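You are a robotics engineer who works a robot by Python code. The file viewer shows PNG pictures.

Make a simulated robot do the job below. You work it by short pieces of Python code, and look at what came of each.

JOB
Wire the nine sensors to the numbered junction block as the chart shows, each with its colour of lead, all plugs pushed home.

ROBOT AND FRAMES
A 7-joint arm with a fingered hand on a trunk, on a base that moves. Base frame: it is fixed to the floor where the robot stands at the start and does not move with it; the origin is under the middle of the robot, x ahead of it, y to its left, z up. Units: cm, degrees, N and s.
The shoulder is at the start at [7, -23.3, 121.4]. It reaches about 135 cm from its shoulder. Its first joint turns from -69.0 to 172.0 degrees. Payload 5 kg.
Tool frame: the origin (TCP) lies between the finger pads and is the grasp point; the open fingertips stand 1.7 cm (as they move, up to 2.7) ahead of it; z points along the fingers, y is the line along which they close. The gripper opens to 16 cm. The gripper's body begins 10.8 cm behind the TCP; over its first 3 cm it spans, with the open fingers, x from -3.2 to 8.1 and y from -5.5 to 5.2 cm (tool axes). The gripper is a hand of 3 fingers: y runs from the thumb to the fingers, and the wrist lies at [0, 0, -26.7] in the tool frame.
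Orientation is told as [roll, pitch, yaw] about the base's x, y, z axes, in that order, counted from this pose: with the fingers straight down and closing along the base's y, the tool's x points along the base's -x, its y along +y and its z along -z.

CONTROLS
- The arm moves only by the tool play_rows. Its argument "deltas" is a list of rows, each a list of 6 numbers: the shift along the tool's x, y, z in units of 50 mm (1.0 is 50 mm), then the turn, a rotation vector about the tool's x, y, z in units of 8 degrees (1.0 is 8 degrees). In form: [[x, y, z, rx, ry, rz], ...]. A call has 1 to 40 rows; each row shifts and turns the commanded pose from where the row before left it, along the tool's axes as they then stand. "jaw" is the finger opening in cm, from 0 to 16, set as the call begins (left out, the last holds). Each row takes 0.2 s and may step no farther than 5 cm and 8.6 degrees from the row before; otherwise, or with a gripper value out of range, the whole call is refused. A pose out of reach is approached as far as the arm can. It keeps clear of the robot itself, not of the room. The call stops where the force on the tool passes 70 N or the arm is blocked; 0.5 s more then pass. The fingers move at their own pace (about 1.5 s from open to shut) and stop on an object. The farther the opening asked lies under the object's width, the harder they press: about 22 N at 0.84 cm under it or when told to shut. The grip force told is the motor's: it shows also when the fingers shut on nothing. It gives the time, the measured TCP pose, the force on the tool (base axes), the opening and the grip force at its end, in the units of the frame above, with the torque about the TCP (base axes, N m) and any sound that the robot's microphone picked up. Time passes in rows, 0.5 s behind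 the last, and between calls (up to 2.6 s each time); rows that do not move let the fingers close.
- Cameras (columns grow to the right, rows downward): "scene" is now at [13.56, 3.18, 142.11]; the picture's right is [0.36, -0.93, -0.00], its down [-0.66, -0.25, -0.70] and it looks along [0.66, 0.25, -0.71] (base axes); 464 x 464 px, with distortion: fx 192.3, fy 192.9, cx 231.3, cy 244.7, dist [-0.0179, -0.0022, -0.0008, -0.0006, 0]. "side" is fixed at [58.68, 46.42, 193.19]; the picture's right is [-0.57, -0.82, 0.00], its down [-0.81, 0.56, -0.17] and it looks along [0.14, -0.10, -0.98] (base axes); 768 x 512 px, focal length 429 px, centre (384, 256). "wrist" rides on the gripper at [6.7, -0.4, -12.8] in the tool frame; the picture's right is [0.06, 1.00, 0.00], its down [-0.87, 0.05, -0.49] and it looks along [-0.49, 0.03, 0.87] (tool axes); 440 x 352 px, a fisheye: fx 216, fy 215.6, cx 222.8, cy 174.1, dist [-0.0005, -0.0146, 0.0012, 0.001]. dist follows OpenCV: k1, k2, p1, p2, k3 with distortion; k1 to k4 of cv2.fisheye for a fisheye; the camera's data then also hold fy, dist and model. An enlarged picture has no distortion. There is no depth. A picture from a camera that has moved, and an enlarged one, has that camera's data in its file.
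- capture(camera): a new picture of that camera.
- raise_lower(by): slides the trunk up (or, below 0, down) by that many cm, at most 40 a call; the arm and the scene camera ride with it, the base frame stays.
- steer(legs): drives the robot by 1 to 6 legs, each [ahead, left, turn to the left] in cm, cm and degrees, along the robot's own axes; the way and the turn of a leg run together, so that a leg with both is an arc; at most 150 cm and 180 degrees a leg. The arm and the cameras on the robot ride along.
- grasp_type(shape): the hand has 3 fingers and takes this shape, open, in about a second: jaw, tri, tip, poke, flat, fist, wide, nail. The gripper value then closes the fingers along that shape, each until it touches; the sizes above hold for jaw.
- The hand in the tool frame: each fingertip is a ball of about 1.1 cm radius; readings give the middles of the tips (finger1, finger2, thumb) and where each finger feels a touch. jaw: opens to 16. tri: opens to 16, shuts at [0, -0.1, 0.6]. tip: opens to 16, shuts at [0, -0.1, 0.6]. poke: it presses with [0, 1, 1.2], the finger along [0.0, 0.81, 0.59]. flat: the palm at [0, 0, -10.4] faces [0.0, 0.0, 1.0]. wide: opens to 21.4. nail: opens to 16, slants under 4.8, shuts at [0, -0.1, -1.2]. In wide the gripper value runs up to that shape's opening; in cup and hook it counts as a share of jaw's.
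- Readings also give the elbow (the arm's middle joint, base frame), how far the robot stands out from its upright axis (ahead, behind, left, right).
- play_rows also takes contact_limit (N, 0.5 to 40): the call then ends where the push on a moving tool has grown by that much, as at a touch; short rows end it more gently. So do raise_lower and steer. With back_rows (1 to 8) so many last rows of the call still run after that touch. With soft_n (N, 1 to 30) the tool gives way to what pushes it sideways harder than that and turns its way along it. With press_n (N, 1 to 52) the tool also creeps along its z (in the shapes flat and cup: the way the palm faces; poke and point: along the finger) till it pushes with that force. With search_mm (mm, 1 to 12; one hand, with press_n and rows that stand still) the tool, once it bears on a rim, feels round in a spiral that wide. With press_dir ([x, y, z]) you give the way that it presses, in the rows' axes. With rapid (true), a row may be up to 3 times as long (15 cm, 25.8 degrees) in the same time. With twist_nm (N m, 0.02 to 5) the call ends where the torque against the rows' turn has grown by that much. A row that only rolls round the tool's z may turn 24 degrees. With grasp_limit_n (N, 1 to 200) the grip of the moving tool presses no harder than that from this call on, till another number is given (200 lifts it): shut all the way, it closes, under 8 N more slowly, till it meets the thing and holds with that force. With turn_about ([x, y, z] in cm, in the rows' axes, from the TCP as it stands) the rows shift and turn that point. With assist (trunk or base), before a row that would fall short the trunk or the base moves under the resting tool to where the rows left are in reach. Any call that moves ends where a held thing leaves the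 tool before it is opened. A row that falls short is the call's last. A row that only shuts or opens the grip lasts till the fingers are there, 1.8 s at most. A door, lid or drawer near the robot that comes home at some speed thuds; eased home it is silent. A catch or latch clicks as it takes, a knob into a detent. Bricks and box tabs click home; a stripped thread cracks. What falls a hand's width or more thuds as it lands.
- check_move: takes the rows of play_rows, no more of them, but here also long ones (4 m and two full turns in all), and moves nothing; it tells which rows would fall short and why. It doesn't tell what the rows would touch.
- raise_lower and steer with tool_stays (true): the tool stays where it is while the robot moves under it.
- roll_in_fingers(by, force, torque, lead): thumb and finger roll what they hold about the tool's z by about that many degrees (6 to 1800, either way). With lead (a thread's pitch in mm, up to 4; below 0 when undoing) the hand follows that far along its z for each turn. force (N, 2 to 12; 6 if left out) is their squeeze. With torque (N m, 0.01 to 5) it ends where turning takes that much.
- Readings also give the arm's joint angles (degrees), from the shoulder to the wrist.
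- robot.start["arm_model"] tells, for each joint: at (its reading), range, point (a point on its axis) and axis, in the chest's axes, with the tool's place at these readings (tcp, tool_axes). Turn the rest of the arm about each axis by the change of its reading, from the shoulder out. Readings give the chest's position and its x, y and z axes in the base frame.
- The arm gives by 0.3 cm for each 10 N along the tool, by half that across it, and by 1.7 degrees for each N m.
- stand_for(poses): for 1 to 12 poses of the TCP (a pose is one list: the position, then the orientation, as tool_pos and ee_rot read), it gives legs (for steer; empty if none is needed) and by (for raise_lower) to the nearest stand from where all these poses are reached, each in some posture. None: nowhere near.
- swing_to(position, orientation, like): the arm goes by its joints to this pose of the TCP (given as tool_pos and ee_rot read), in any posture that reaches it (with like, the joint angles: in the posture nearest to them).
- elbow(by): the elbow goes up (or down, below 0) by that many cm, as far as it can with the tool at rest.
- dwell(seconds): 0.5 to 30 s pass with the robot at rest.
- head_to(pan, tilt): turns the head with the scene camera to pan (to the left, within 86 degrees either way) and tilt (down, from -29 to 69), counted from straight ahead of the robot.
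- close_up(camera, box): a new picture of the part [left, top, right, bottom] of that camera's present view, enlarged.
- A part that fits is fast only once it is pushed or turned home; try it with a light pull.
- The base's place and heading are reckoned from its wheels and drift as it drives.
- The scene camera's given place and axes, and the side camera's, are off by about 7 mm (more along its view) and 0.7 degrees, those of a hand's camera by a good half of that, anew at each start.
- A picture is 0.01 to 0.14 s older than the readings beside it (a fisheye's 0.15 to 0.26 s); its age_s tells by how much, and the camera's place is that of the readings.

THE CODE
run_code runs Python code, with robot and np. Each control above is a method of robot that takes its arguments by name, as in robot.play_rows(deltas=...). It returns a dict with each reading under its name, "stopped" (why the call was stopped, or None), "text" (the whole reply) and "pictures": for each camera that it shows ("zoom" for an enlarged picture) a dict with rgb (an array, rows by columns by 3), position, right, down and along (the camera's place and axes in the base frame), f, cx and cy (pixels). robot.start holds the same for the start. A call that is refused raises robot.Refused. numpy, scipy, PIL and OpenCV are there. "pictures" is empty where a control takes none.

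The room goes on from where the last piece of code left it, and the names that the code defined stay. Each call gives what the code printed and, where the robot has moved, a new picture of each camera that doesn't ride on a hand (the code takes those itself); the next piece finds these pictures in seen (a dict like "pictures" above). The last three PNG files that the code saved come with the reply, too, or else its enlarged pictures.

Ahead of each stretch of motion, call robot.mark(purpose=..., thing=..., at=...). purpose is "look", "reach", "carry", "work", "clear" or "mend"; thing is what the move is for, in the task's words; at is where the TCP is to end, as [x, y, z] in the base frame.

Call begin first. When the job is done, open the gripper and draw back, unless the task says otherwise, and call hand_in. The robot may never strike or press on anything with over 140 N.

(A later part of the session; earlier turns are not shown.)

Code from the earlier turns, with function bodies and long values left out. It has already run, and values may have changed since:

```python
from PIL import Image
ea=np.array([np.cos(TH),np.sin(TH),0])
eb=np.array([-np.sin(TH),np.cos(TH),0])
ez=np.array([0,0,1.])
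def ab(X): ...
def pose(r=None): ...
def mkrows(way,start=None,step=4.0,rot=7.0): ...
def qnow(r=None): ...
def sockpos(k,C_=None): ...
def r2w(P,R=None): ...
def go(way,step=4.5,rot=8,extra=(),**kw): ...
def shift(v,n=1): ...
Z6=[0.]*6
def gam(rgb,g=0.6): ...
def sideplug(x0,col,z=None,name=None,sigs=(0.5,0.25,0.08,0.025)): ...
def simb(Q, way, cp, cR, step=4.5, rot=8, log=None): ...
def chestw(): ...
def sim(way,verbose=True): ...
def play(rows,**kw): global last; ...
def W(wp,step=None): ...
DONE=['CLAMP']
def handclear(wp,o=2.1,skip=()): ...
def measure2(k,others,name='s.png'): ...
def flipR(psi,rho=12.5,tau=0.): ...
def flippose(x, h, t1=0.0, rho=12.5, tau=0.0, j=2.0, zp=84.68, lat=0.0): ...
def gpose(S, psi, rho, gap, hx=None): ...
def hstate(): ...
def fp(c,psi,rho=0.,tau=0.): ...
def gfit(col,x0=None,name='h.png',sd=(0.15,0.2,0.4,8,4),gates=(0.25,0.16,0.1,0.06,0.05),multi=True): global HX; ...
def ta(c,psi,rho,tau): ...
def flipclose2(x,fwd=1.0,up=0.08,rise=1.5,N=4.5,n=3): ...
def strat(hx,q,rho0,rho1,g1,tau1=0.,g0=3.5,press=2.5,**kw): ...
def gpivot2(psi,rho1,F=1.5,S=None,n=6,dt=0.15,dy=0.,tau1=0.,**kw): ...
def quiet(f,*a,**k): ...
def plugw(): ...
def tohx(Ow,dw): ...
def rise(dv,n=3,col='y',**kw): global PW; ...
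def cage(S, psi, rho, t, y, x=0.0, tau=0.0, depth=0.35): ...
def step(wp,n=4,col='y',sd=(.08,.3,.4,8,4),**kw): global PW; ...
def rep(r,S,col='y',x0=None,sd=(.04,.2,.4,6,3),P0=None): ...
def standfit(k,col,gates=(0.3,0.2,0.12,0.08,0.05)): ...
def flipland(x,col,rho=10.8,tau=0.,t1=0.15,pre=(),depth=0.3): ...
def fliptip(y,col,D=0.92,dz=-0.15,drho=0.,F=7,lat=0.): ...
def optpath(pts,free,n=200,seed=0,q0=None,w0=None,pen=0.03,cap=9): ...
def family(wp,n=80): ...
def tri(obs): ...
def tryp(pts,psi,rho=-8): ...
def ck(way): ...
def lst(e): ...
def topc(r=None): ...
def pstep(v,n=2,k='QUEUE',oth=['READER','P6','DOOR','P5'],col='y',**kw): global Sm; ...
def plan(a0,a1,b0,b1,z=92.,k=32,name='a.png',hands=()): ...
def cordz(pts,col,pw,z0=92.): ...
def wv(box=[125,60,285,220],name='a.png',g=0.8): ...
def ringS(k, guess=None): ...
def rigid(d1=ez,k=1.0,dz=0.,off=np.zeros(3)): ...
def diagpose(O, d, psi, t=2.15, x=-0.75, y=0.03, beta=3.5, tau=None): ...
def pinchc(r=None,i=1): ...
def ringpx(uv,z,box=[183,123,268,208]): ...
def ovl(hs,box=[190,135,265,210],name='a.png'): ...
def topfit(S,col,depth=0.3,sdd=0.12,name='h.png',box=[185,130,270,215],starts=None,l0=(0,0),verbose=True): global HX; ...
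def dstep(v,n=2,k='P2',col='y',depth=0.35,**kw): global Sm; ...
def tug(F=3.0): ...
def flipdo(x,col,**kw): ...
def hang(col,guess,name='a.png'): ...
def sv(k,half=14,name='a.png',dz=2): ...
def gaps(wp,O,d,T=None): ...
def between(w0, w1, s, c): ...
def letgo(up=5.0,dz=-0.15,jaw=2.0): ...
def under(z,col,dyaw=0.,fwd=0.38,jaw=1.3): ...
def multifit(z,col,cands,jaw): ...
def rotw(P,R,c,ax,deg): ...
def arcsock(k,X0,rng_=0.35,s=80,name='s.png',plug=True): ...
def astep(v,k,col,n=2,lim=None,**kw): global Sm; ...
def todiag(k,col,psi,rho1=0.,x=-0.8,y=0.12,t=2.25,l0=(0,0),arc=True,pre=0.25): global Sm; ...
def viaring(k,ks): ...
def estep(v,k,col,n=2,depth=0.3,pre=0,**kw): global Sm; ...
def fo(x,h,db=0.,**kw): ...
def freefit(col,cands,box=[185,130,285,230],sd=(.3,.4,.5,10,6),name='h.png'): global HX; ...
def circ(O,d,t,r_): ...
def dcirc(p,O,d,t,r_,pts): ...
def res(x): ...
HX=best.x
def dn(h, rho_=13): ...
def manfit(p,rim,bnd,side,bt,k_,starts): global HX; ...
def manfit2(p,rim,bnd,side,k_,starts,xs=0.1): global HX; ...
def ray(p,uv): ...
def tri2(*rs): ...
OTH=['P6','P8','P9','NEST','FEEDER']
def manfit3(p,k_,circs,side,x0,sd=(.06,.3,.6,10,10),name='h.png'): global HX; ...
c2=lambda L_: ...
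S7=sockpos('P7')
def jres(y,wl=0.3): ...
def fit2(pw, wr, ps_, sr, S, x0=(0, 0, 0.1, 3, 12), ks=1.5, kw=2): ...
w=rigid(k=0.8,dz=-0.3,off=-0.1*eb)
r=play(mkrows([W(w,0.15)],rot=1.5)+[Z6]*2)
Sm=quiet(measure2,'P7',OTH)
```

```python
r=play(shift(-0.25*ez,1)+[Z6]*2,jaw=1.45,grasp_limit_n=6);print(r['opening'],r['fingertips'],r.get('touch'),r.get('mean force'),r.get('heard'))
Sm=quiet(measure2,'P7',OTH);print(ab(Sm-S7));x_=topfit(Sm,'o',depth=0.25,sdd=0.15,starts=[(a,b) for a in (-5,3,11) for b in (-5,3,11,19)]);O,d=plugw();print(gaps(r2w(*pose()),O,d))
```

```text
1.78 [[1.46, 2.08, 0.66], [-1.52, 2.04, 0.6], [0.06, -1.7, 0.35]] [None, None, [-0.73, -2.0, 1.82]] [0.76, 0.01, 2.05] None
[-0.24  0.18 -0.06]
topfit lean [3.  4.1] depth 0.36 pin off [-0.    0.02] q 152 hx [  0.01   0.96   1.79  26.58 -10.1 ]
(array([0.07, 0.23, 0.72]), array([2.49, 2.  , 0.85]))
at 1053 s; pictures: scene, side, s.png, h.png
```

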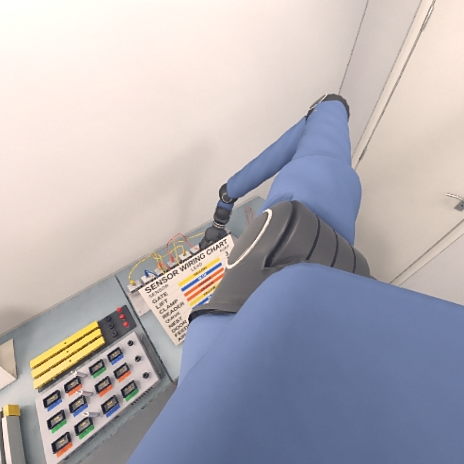

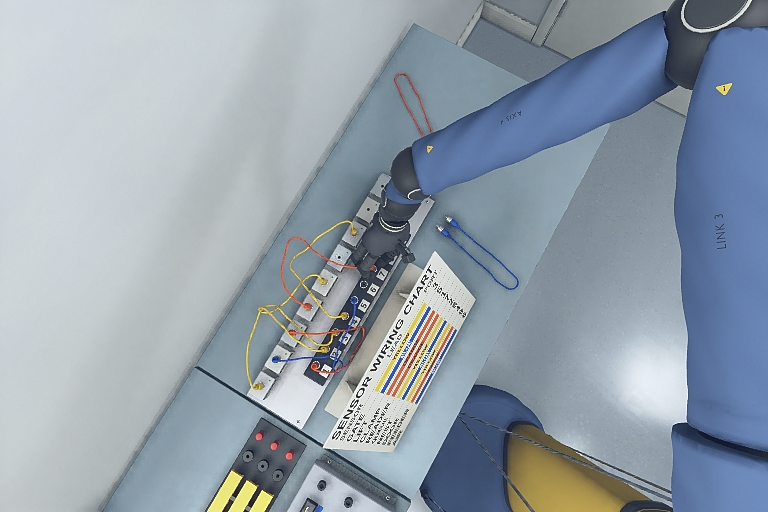

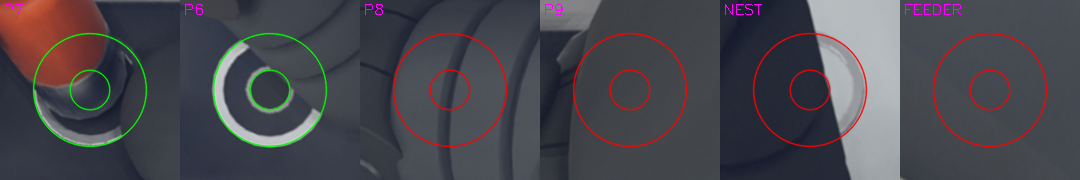

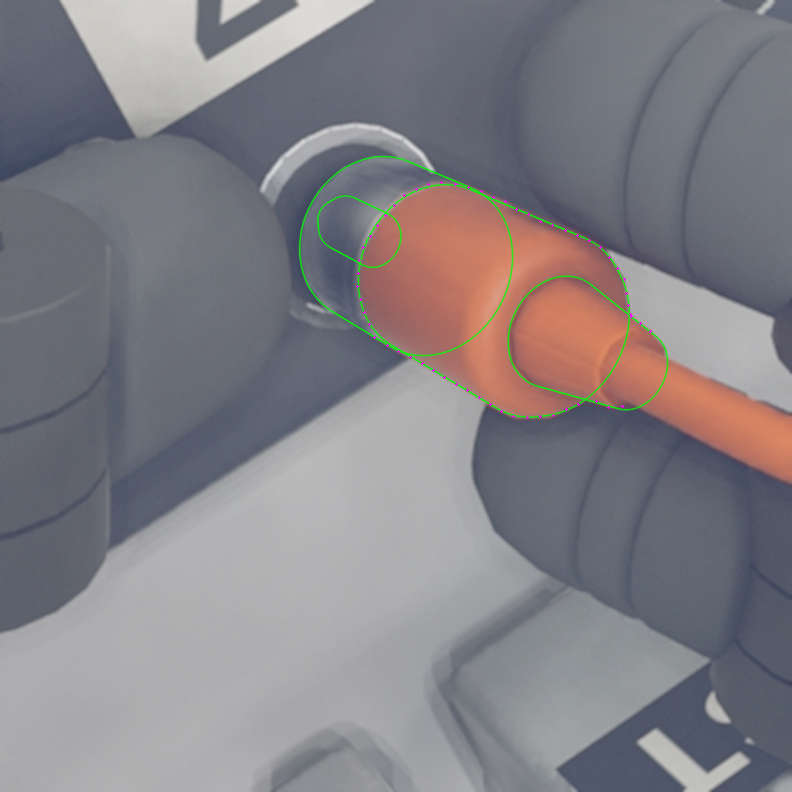

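```python
O,d=plugw();w0=r2w(*pose());c=O+2.25*d;ps=-126
R1=flipR(ps,0,0);w1=(c-R1@np.array([-0.8,0.12,0.55]),R1);w0_=(w0[0]+0.25*d+0.12*w0[1]@np.array([0.6,1,0]),w0[1])
print([gaps(between(w0_,w1,s,c),O,d) for s in np.linspace(0,1,5)],handclear(w1,1.45),np.round(sim([w1],False),1))
r=go([W(between(w0_,w1,s,c)) for s in (0.08,0.25,0.45)],rot=6,extra=[Z6]);HX[:]=tohx(O,d)
Sm=quiet(measure2,'P7',OTH);print(ab(Sm-S7));x_=topfit(Sm,'o',depth=0.3,sdd=0.15,l0=(3,4));O,d=plugw();print(gaps(r2w(*pose()),O,d))
```

```text
[(array([0.18, 0.24, 0.62]), array([2.8 , 2.32, 1.17])), (array([0.48, 0.22, 0.55]), array([2.77, 2.4 , 1.52])), (array([0.77, 0.24, 0.46]), array([2.68, 2.44, 1.83])), (array([1.07, 0.31, 0.35]), array([2.53, 2.43, 2.09])), (array([1.36, 0.42, 0.24]), array([2.31, 2.37, 2.29]))] sens 2.9 block 1.7 wall 23.3 table 5.1 plug 2.1 P5 [22.9  4.9 21.4  0. ]
t 1054.6 stopped: None
  tool_pos [72.36, 39.25, 90.48] | ee_rot [11.6, 6.6, -6.3] | ft_force [0.7, 0.3, -0.7] | torque [0.0, 0.02, -0.02] | opening 1.44 | grip_force 0.0 | fingertips [[1.54, 1.76, 0.56], [-1.54, 1.77, 0.59], [-0.02, -1.86, 0.45]] | joint angles [31.9, 94.2, -71.2, 112.1, -42.5, -1.1, 73.5] | elbow [62.92, 0.83, 152.81]
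  * joints allow a turn about the tool's z of [100.0, -240.0]
   pinch ab [82.91  5.82 89.86] psi 123.4 tilt 10.9 roll 5.0 elbow ab [ 58. -25. 153.] chart 4.7 wall 23.5
[-0.08  0.05  0.  ]
topfit lean [1.9 5.7] depth 0.42 pin off [-0.01  0.01] q 145 hx [-0.33  0.58  2.11 17.51 -7.91]
(array([0.49, 0.05, 0.63]), array([2.76, 2.31, 1.57]))
at 1055 s; pictures: scene, side, s.png, h.png
```

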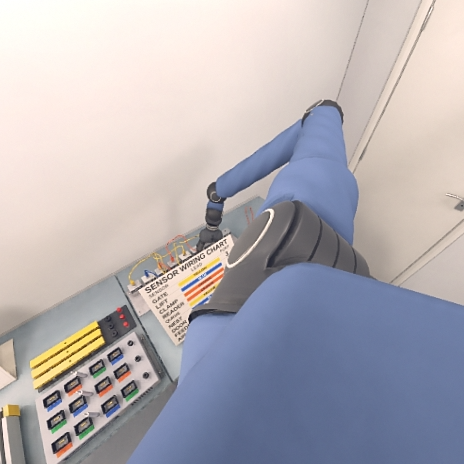

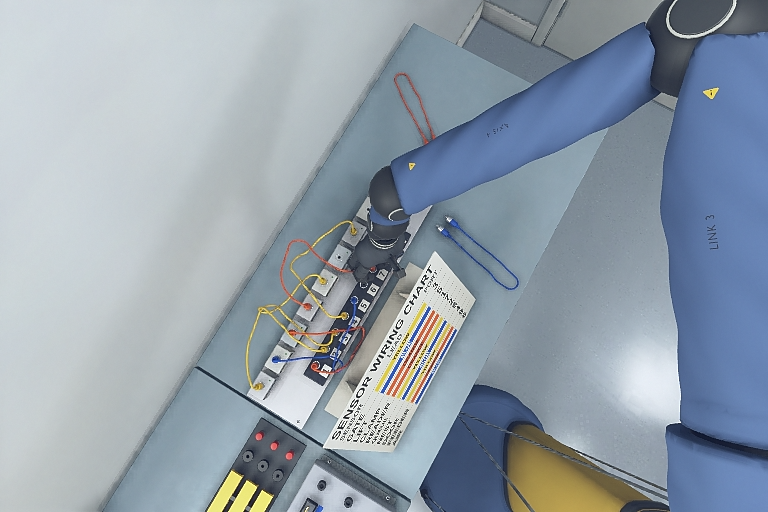

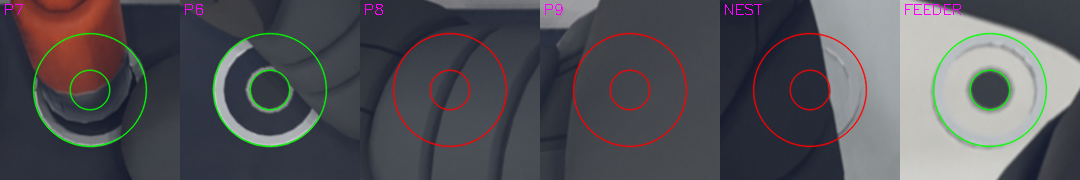

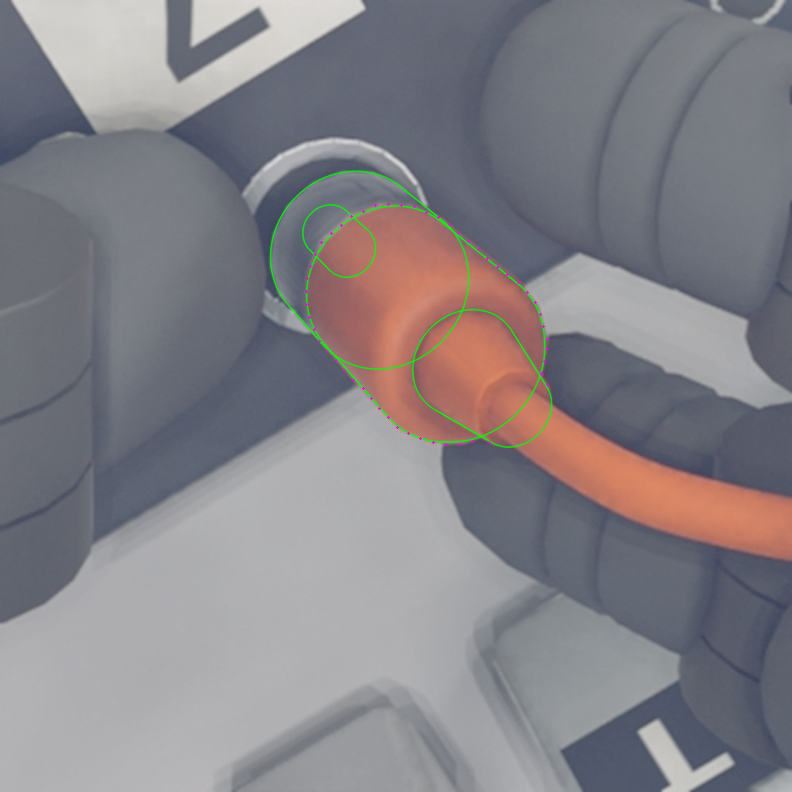

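```python
x_=todiag('P7','o',-128,arc=False,l0=(2,6),pre=0.0,y=0.08)
```

```text
gaps [0.05, 0.06, 0.08, 0.11, 0.16, 0.21] sens 2.7 block 1.7 wall 23.1 table 5.1 plug 2.3 P5
    [82.  7. 91.] [ 35.  88. -67. 114. -61. -14.  88.] m 23 chart 5.0 wall 21.2
t 1055.7 stopped: None
  tool_pos [71.83, 40.09, 90.67] | ee_rot [-0.1, -0.2, -12.9] | ft_force [0.4, -0.3, -0.4] | torque [0.02, 0.0, -0.01] | opening 1.43 | grip_force 0.0 | fingertips [[1.54, 1.76, 0.56], [-1.54, 1.77, 0.59], [-0.02, -1.86, 0.45]] | joint angles [34.7, 88.2, -67.0, 114.8, -60.7, -14.9, 87.8] | elbow [64.85, 3.49, 148.08]
  * joints allow a turn about the tool's z of [80.0, -260.0]
   pinch ab [82.73  6.61 90.14] psi 117.7 tilt -0.2 roll -2.7 elbow ab [ 60. -23. 148.] chart 4.7 wall 21.7
topfit lean [1.7 8.4] depth 0.26 pin off [0.04 0.02] q 137 hx [-0.72  0.19  2.08  7.52 -3.61]
(array([1.09, 0.14, 0.39]), array([2.46, 2.24, 2.  ])) None
at 1056 s; pictures: scene, side, s.png, h.png
```

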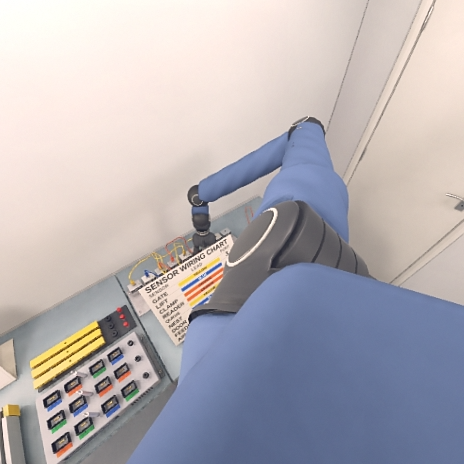

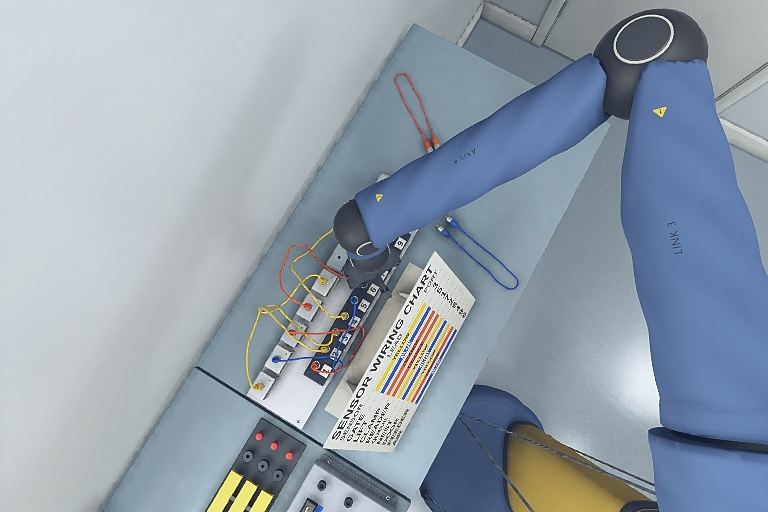

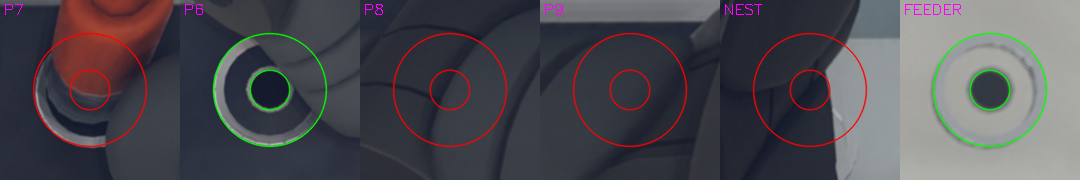

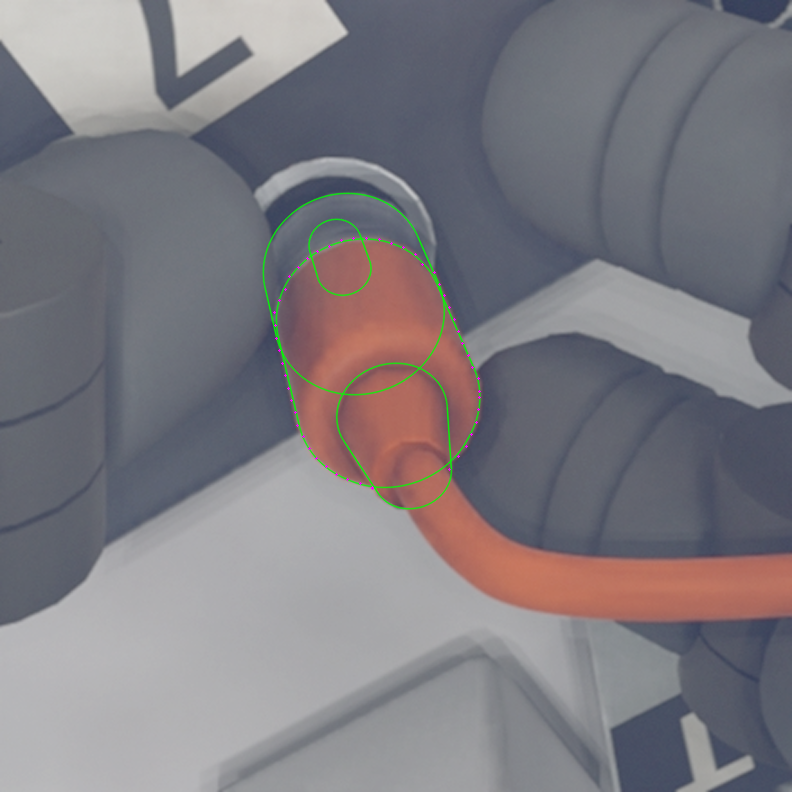

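```python
P,R=pose();r=play(shift(R@np.array([0,-0.15,0]),2)+[Z6]*3,jaw=0,grasp_limit_n=6);print(r['opening'],r['grip_force'],r['fingertips'],r.get('touch'),ab(np.array(r['mean force'])))
Sm=quiet(measure2,'P7',OTH);x_=topfit(Sm,'o',depth=0.3,sdd=0.15)
```

```text
0.61 5.4 [[1.43, 0.35, 0.46], [-1.5, 1.59, 0.65], [0.01, -1.5, 0.45]] [None, [-1.08, 0.83, 0.57], [-0.48, -0.48, 0.51]] [ 0.44 -0.31 -0.02]
topfit lean [1.  6.9] depth 0.34 pin off [0.03 0.03] q 106 hx [-0.76  0.21  2.08  5.85 -3.23]
at 1060 s; pictures: scene, side, s.png, h.png
```

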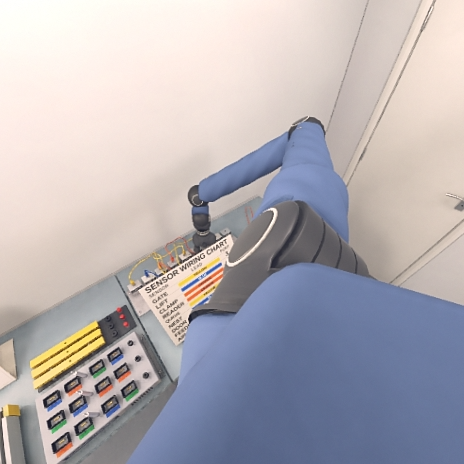

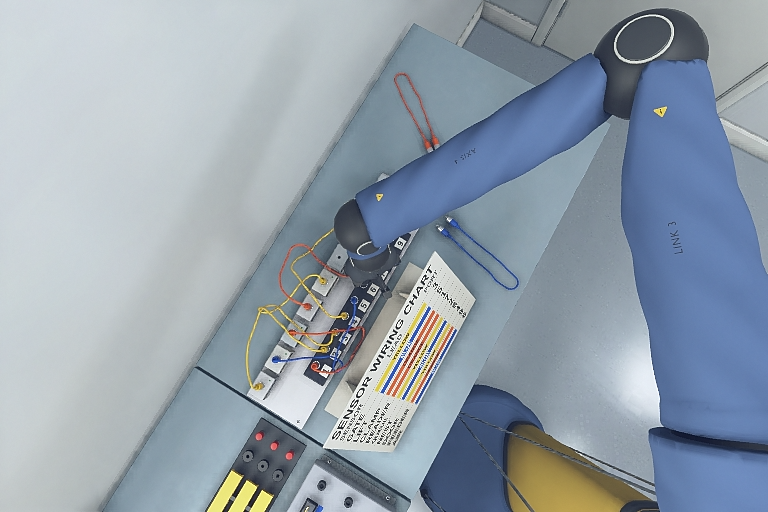

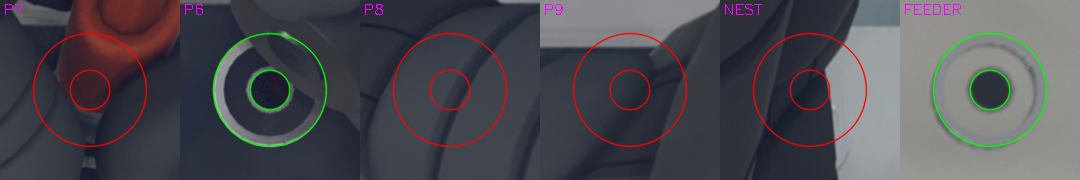

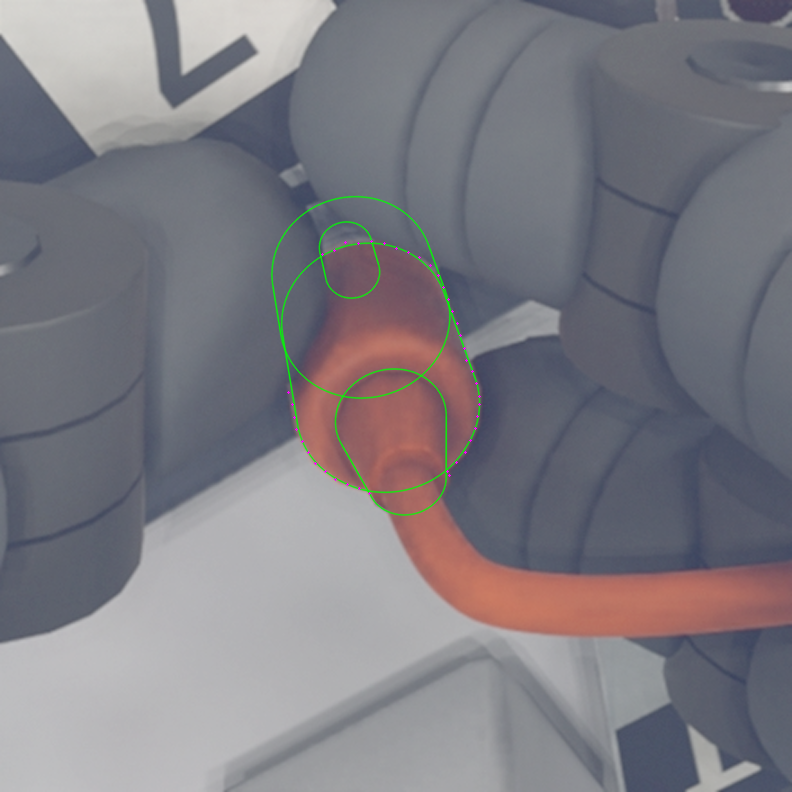

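```python
P,R=r2w(*pose());w=rigid(k=0.9,off=R@np.array([0,-0.17,0]));print(np.round(sim([w],False),1),handclear(w,0.5))
r=play(mkrows([W(w,0.2)],rot=2)+[Z6]*2,grasp_limit_n=16);print(r['opening'],r['grip_force'],r['fingertips'],r.get('touch'),ab(np.array(r['mean force'])),r.get('heard'))
Sm=quiet(measure2,'P7',OTH);x_=topfit(Sm,'o',depth=0.33,sdd=0.15)
```

```text
[29.8  4.5 22.8  0. ] sens 3.3 block 1.5 wall 23.6 table 5.2 plug 3.3 P5
0.27 15.9 [[1.53, -0.04, 0.23], [-1.5, 1.59, 0.65], [0.06, -1.23, 0.41]] [None, [-1.05, 0.94, 0.58], [-0.09, -0.43, 0.32]] [1.56 1.17 0.31] None
topfit lean [0.5 2. ] depth 0.27 pin off [0.02 0.01] q 73 hx [-0.75  0.37  2.06  7.   -3.84]
at 1062 s; pictures: scene, side, s.png, h.png
```

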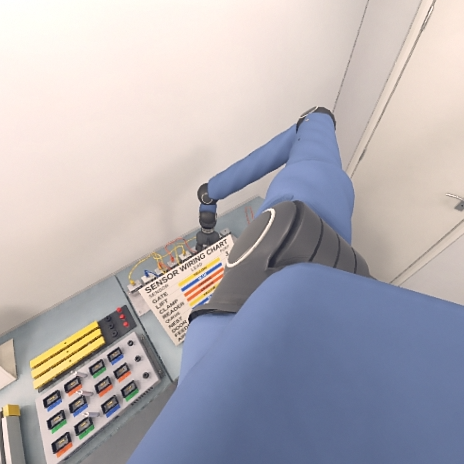

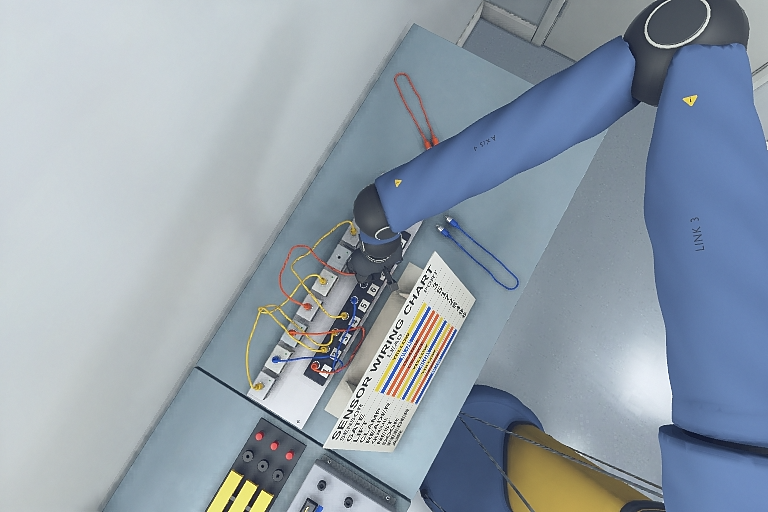

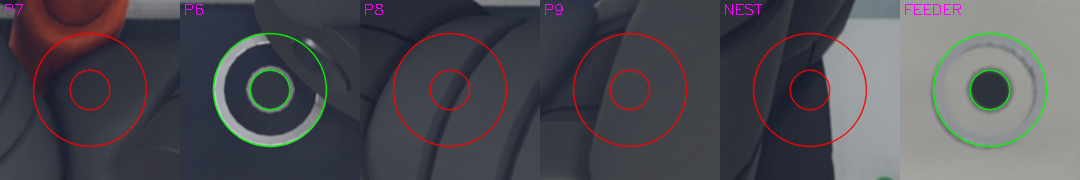

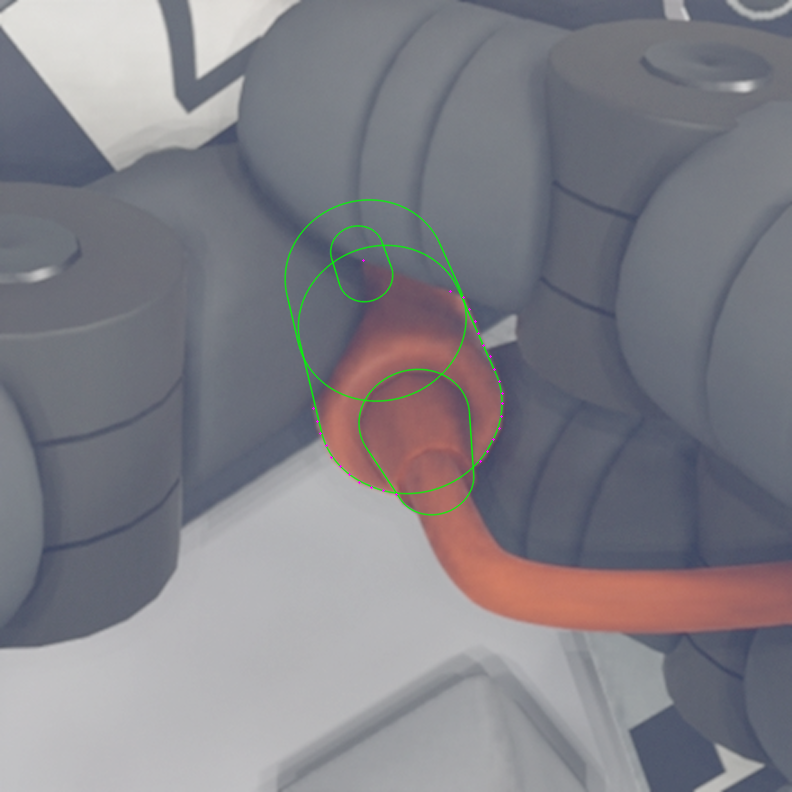

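```python
x_=dstep(-0.8*ez+0.03*ea+0.02*eb,4,k='P7',col='o',depth=0.45)
```

```text
heard None None F [ 0.17  0.14 12.13] down 0.22 z 90.32 [None, [-1.12, 1.05, 0.49], [-0.09, -0.42, 0.35]] [-0.04, 1.59, -1.11] 15.7
topfit lean [2.9 1.4] depth 0.44 pin off [0.   0.01] q 79 hx [-0.73  0.42  1.9   8.16 -1.35]
at 1063 s; pictures: scene, side, s.png, h.png
```

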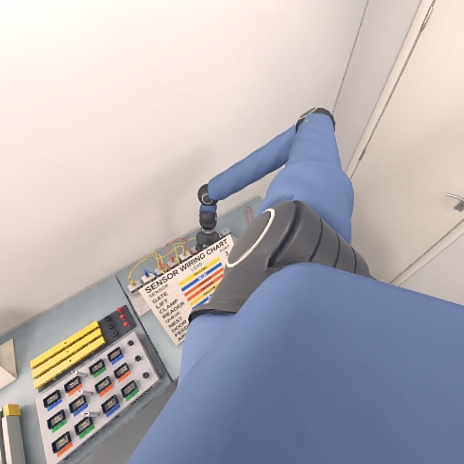

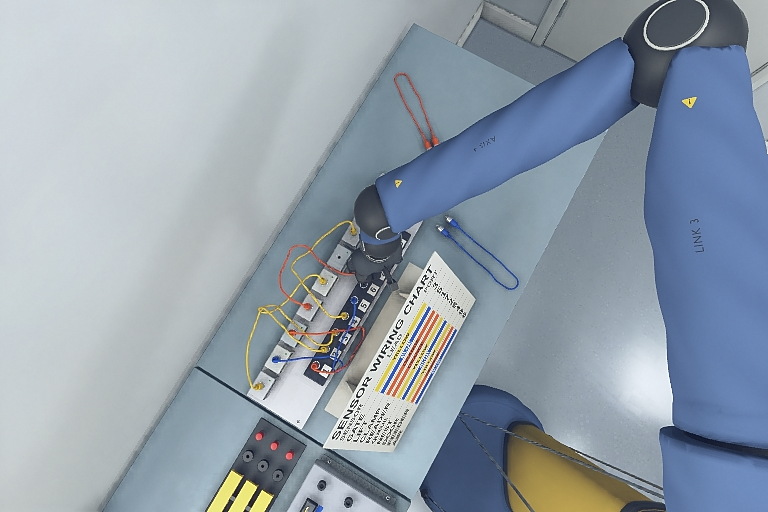

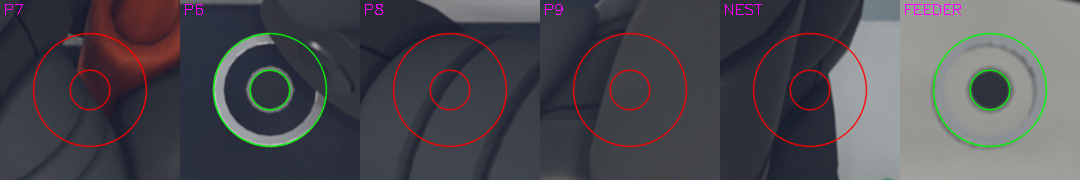

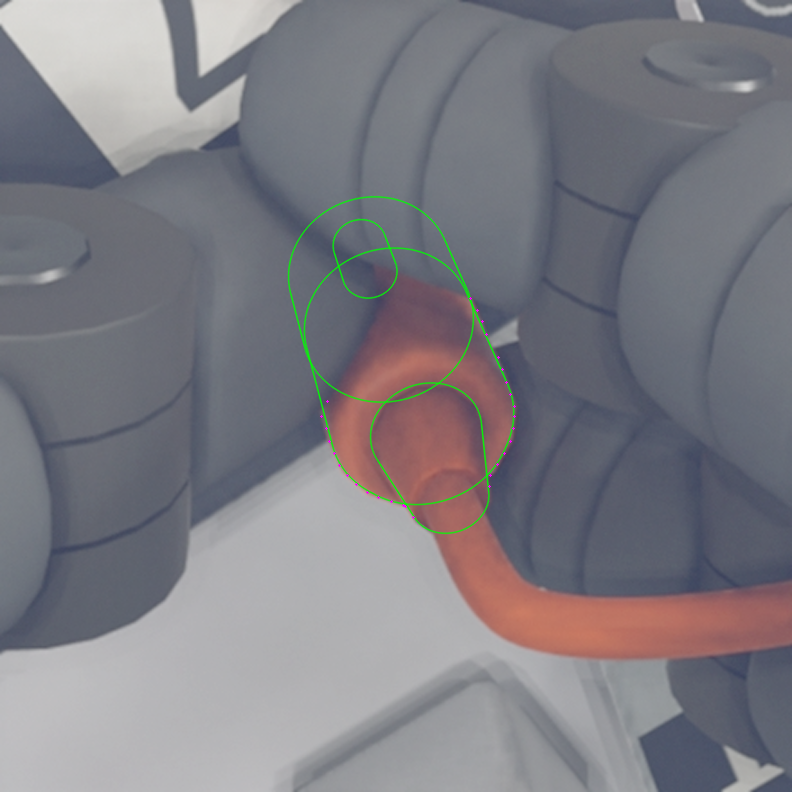

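```python
x_=dstep(-0.5*ez-0.06*ea-0.03*eb,3,k='P7',col='o',depth=0.7)
```

```text
heard snap None F [-0.89 -1.49 14.16] down 0.46 z 89.86 [None, [-1.1, 0.97, 0.59], [-0.1, -0.43, 0.45]] [-0.04, 1.59, -1.11] 15.7
topfit lean [-2.8  3. ] depth 0.48 pin off [0.05 0.  ] q 71 hx [-0.65  0.39  1.52  5.88 -6.72]
at 1064 s; pictures: scene, side, s.png, h.png
```

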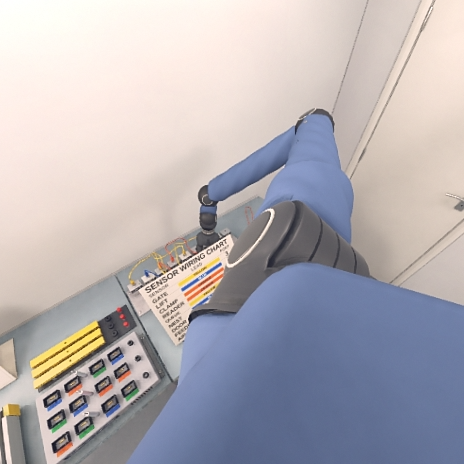

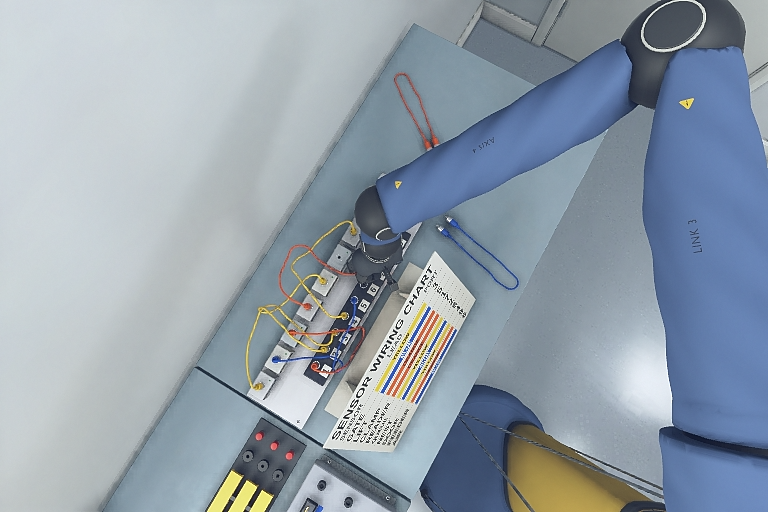

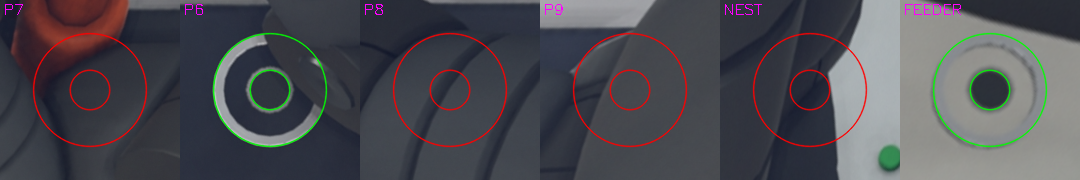

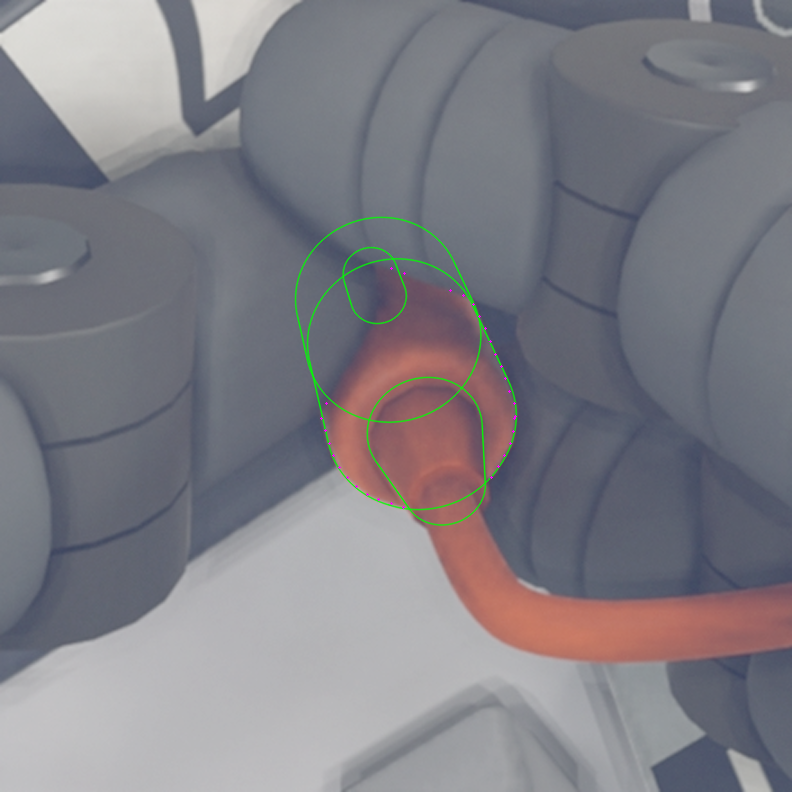

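```python
r=play(shift(0.95*ez,4)+[Z6]*2);print(r.get('heard'),ab(np.array(r['mean force'])),r2w(*pose())[0][2],r.get('touch'))
```

```text
None [ 0.57 -0.67  0.04] 90.14 [None, [-1.17, 0.89, 0.68], [-0.06, -0.4, 0.4]]
at 1066 s; pictures: scene, side
```

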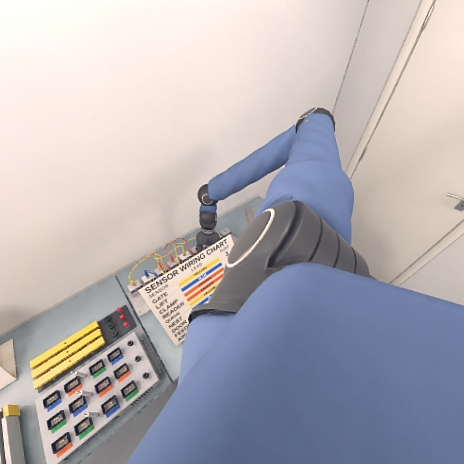

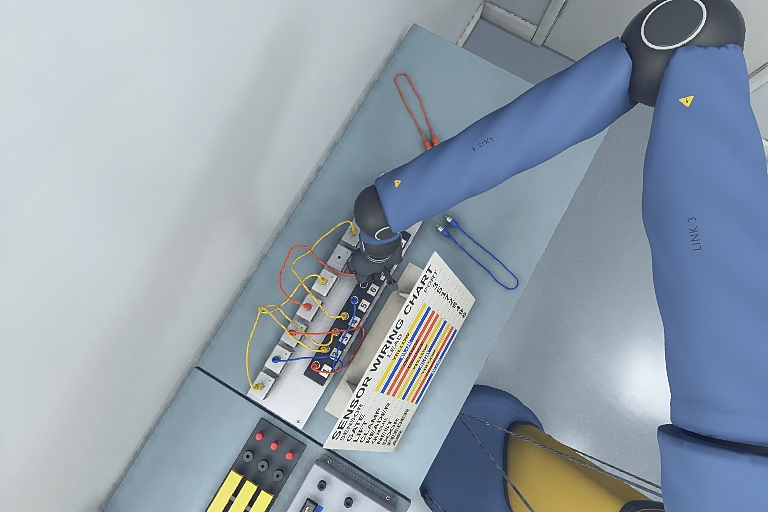

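```python
r=play(shift(0.24*ez,2)+[Z6]*2);print(r.get('heard'),ab(np.array(r['mean force'])),r2w(*pose())[0][2],r.get('touch'))
plan(55,110,-55,25,84.7,11,'a.png')
```

```text
None [-0.13  0.28 -3.36] 90.44 [None, [-1.13, 0.9, 0.63], [-0.07, -0.39, 0.42]]
at 1067 s; pictures: scene, side, a.png
```

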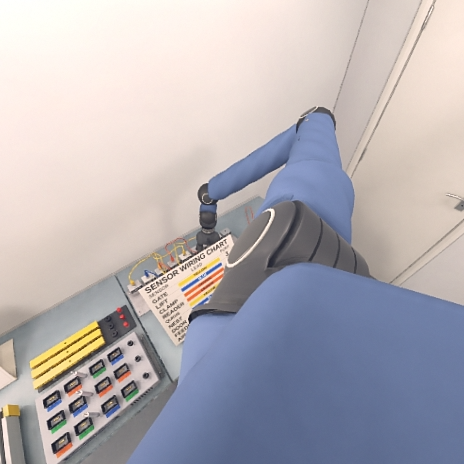

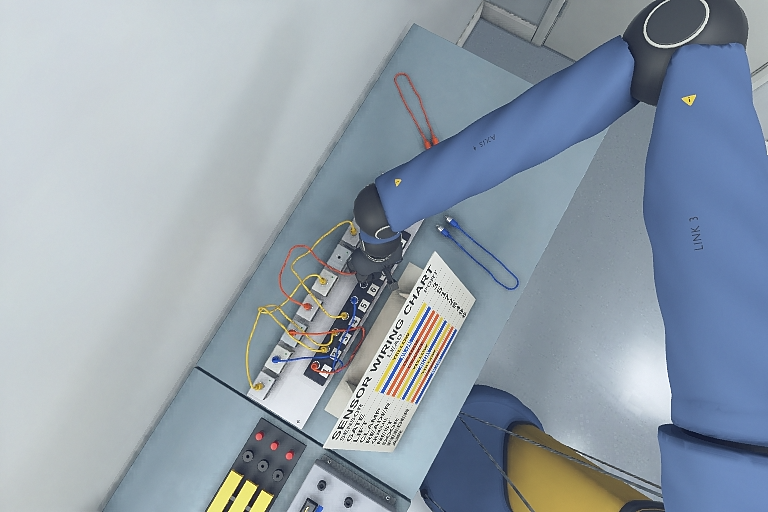

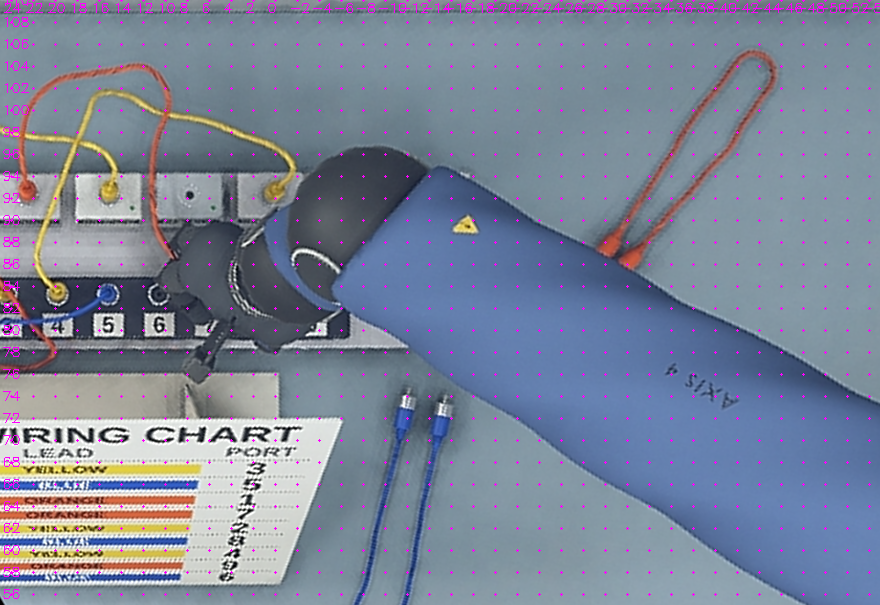

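```python
DONE.append('P7');print(DONE)
import re
def room(k,psi,rho,done=None,hx=(0,0.25,2.15,25,0)):
    global DONE
    D0=list(DONE)
    if done is not None: DONE=done
    try:
        S=sockpos(k);hx=np.array(hx,float);hx[3]=-rho;ws=gpose(S,psi,rho,-0.55,hx);R1=flipR(psi,0,0);c=S+2.6*ez
        wd=(c-R1@np.array([-0.8,0.1,0.55]),R1);wp=(wd[0]-0.7*ez,R1);out=[]
        for w_,o_ in((ws,1.45),(wd,1.45),(wp,0.5)):
            v=[float(t) for t in re.findall(r'-?\d+\.\d',handclear(w_,o_))];out.append((v[0],v[4]))
        m=sim([gpose(S+12*ez,-120,0,0,hx),gpose(S+10*ez,psi,rho,0,hx)],False)
        q=[];simb(qnow()[None],[r2w(*pose()),gpose(S+12*ez,-120,0,0,hx),gpose(S+10*ez,psi,rho,0,hx),ws,wd],*chestw(),log=q)
        return out,[(round(float(t[1][0])),round(float(t[2][0]),1)) for t in q[-2:]],np.degrees(q[-1][0][0][6]).round()
    finally: DONE=D0
for k,dn in(('P8',DONE),('P9',DONE+['P8','NEST']),('P6',DONE+['P8','NEST','P9','FEEDER','AIR'])):
    print(k)
    for psi_,rho_ in ((10,-11),(-10,-11),(-10,-20),(-25,-11),(-25,-22),(-40,-22),(-135,-22),(-150,-20),(-165,-11),(-165,-20),(-180,-11),(-195,-11)):
        print('  ',psi_,rho_,room(k,psi_,rho_,dn))
```

```text
['CLAMP', 'P1', 'LIFT', 'P5', 'GATE', 'P3', 'QUEUE', 'P2', 'DOOR', 'P4', 'READER', 'P7']
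P8
   10 -11 ([(1.3, 0.3), (2.3, 0.7), (2.1, 0.9)], [(6, 8.4), (19, 6.0)], -56.0)
   -10 -11 ([(1.3, -0.3), (2.5, 1.2), (2.3, 1.3)], [(11, 8.4), (22, 5.7)], -36.0)
   -10 -20 ([(0.4, -1.0), (2.5, 1.2), (2.3, 1.3)], [(1, 10.4), (13, 5.7)], -36.0)
   -25 -11 ([(1.6, 0.9), (2.9, 1.7), (2.6, 1.6)], [(15, 8.2), (24, 5.5)], -21.0)
   -25 -22 ([(0.5, 0.8), (2.9, 1.7), (2.6, 1.6)], [(6, 10.4), (17, 5.5)], -21.0)
   -40 -22 ([(0.9, 0.6), (3.4, 1.1), (3.2, 1.0)], [(15, 9.7), (23, 5.3)], -6.0)
   -135 -22 ([(3.0, 0.4), (2.4, -0.6), (2.4, -0.7)], [(24, 0.9), (27, 1.7)], 90.0)
   -150 -20 ([(2.9, 0.9), (2.1, -0.1), (2.0, -0.2)], [(21, -0.9), (27, 1.1)], 105.0)
   -165 -11 ([(2.4, 1.2), (1.9, 0.4), (1.9, 0.4)], [(22, 1.5), (27, 3.5)], 120.0)
   -165 -20 ([(3.0, 1.2), (1.9, 0.4), (1.9, 0.4)], [(19, -2.0), (26, 0.6)], 120.0)
   -180 -11 ([(2.7, 1.7), (2.0, 1.1), (1.9, 0.8)], [(22, 1.4), (27, 3.5)], 135.0)
   -195 -11 ([(2.4, 2.2), (1.5, 1.2), (1.5, 1.3)], [(18, 1.5), (21, 3.7)], 150.0)
P9
   10 -11 ([(1.3, 1.2), (2.3, 2.7), (2.1, 2.5)], [(9, 8.5), (23, 6.4)], -60.0)
   -10 -11 ([(1.3, 1.3), (2.5, 2.1), (2.3, 2.1)], [(14, 8.7), (25, 6.1)], -40.0)
   -10 -20 ([(0.4, 1.4), (2.5, 2.1), (2.3, 2.1)], [(3, 10.6), (16, 6.1)], -40.0)
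   -25 -11 ([(1.6, 0.9), (2.9, 1.7), (2.6, 1.6)], [(18, 8.6), (28, 5.9)], -25.0)
   -25 -22 ([(0.5, 1.0), (2.9, 1.7), (2.6, 1.6)], [(7, 10.9), (19, 5.9)], -25.0)
   -40 -22 ([(0.9, 0.6), (3.4, 1.1), (3.2, 1.0)], [(16, 10.6), (26, 5.7)], -10.0)
   -135 -22 ([(3.1, 0.4), (2.4, -0.6), (2.4, -0.7)], [(27, 4.0), (30, 3.7)], 86.0)
   -150 -20 ([(2.9, 0.9), (2.1, -0.1), (2.0, -0.2)], [(24, 2.1), (30, 2.5)], 101.0)
   -165 -11 ([(2.4, 1.2), (1.9, 0.4), (1.9, 0.4)], [(25, 2.2), (30, 3.8)], 116.0)
   -165 -20 ([(3.0, 1.2), (1.9, 0.4), (1.9, 0.4)], [(22, 0.1), (28, 1.4)], 116.0)
   -180 -11 ([(2.7, 1.7), (1.9, 1.1), (1.9, 0.8)], [(24, 1.7), (30, 3.7)], 131.0)
   -195 -11 ([(2.5, 2.2), (1.5, 1.8), (1.5, 1.5)], [(23, 1.6), (26, 3.8)], 146.0)
P6
   10 -11 ([(1.4, 1.3), (2.3, 0.6), (2.1, 0.5)], [(0, 8.4), (12, 6.0)], -48.0)
   -10 -11 ([(1.3, -0.0), (2.5, 0.9), (2.3, 1.1)], [(5, 8.4), (15, 5.7)], -28.0)
   -10 -20 ([(0.4, -0.8), (2.5, 0.9), (2.3, 1.1)], [(-2, 10.3), (9, 5.7)], -28.0)
   -25 -11 ([(1.6, 0.1), (2.9, 1.5), (2.6, 1.4)], [(9, 8.2), (17, 5.5)], -13.0)
   -25 -22 ([(0.5, -0.7), (2.9, 1.5), (2.6, 1.4)], [(3, 10.4), (13, 5.5)], -13.0)
   -40 -22 ([(0.9, 0.6), (3.4, 0.9), (3.2, 0.9)], [(12, 9.7), (19, 5.3)], 3.0)
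   -135 -22 ([(3.0, 0.4), (2.4, -0.6), (2.4, -0.7)], [(19, -0.6), (19, 1.5)], 99.0)
   -150 -20 ([(2.9, 0.9), (2.1, -0.1), (2.1, -0.2)], [(17, -1.2), (19, 1.1)], 114.0)
   -165 -11 ([(2.4, 1.2), (1.9, 0.4), (1.9, 0.4)], [(19, 1.5), (18, 3.5)], 129.0)
   -165 -20 ([(3.0, 1.2), (1.9, 0.4), (1.9, 0.4)], [(15, -2.0), (19, 0.6)], 129.0)
   -180 -11 ([(2.7, 1.7), (1.9, 1.1), (1.9, 0.8)], [(19, 1.3), (18, 3.5)], 144.0)
   -195 -11 ([(2.5, 1.2), (1.6, 1.7), (1.5, 1.5)], [(7, 1.5), (12, 3.7)], 159.0)
at 1067 s; pictures: none, as the robot has not moved
```

```python
b1=sideplug(np.array([73.8,-12,-12.]),'b',name='a.png');b2=sideplug(np.array([73.1,-15.3,-11.]),'b')
x=np.r_[b1,84.7,0]
P,R=r2w(*pose());pa=ab(P)
up=(P+5*ez,R)
way=[up,fp((84,4,100),-122,0),fp((85,-5,102),-85,0),fp((80,-12,98),-40,6),flippose(x,4.5,rho=11),flippose(x,1.0,rho=11)]
print(sim(way));print(handclear(way[-1],2.0))
plan(48,80,-24,2,84.7,28,'b.png')
```

```text
side fit [ 73.85 -12.03 -11.98] 7.3
side fit [ 73.14 -15.31 -11.49] 8.1
    [82.  7. 95.] [ 35.  94. -66. 117. -56.  -7.  86.] m 27 chart 4.6 wall 22.7
    [ 84.   4. 101.] [ 38.  95. -61. 117. -68.  -7.  82.] m 16 chart 5.7 wall 20.5
    [ 85.  -5. 103.] [ 36. 102. -63. 112. -62.  -1.  36.] m 17 chart 7.1 wall 20.1
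    [ 80. -12.  99.] [ 30. 108. -72. 115. -46.  -8. -13.] m 24 chart 7.3 wall 21.2
    [ 72. -12.  91.] [ 25. 108. -87. 121. -21. -19. -45.] m 23 chart 5.0 wall 29.6
    [ 72. -12.  88.] [ 25. 105. -88. 118. -19. -20. -46.] m 26 chart 5.1 wall 36.9
(16.191527349020273, 4.613038922387792, 20.145268639949563, 0.005905374097661801)
sens 11.7 block 6.6 wall 33.2 table 1.7 plug 18.0 P7
at 1067 s; pictures: a.png, b.png
```

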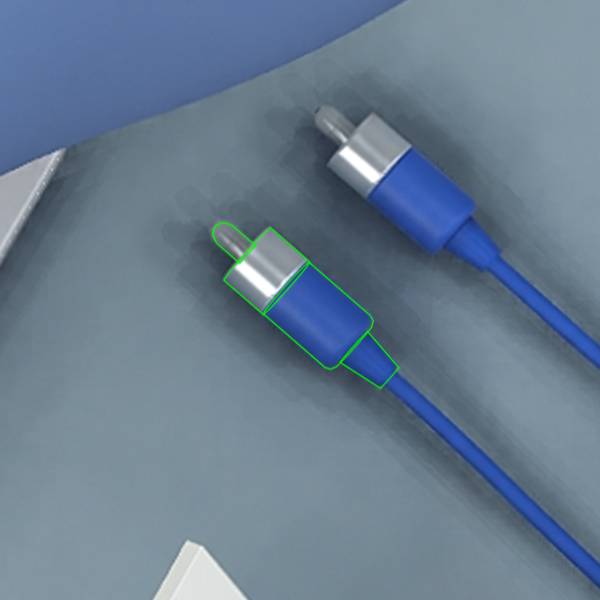

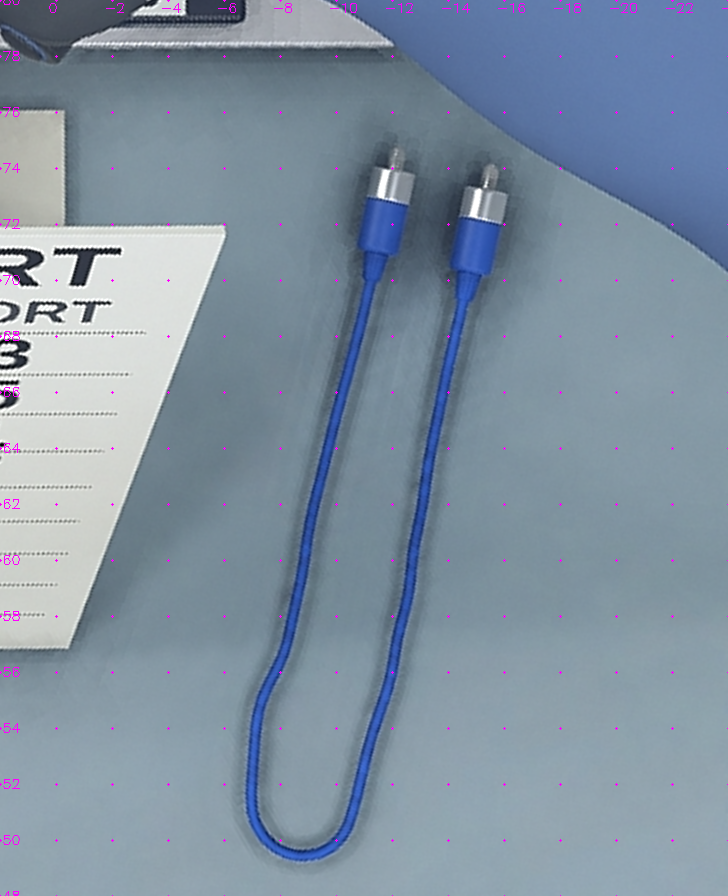

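```python
robot.mark(purpose='clear',thing="orange plug in port 7",at=[float(v) for v in pose()[0]+9*ez])
letgo(up=9)
p=robot.capture(camera='wrist')['pictures']['wrist'];Image.fromarray(gam(p['rgb'],0.7)).resize((880,704),Image.LANCZOS).save('b.png')
Image.fromarray(standfit('P7','o')).save('a.png')
```

```text
let go None [0.08 0.18 0.9 ] None None
P7 ring q 0.34 face off [ 0.02 -0.02  0.33] lean [0.61 2.38] q 138
at 1069 s; pictures: scene, side, b.png, a.png
```

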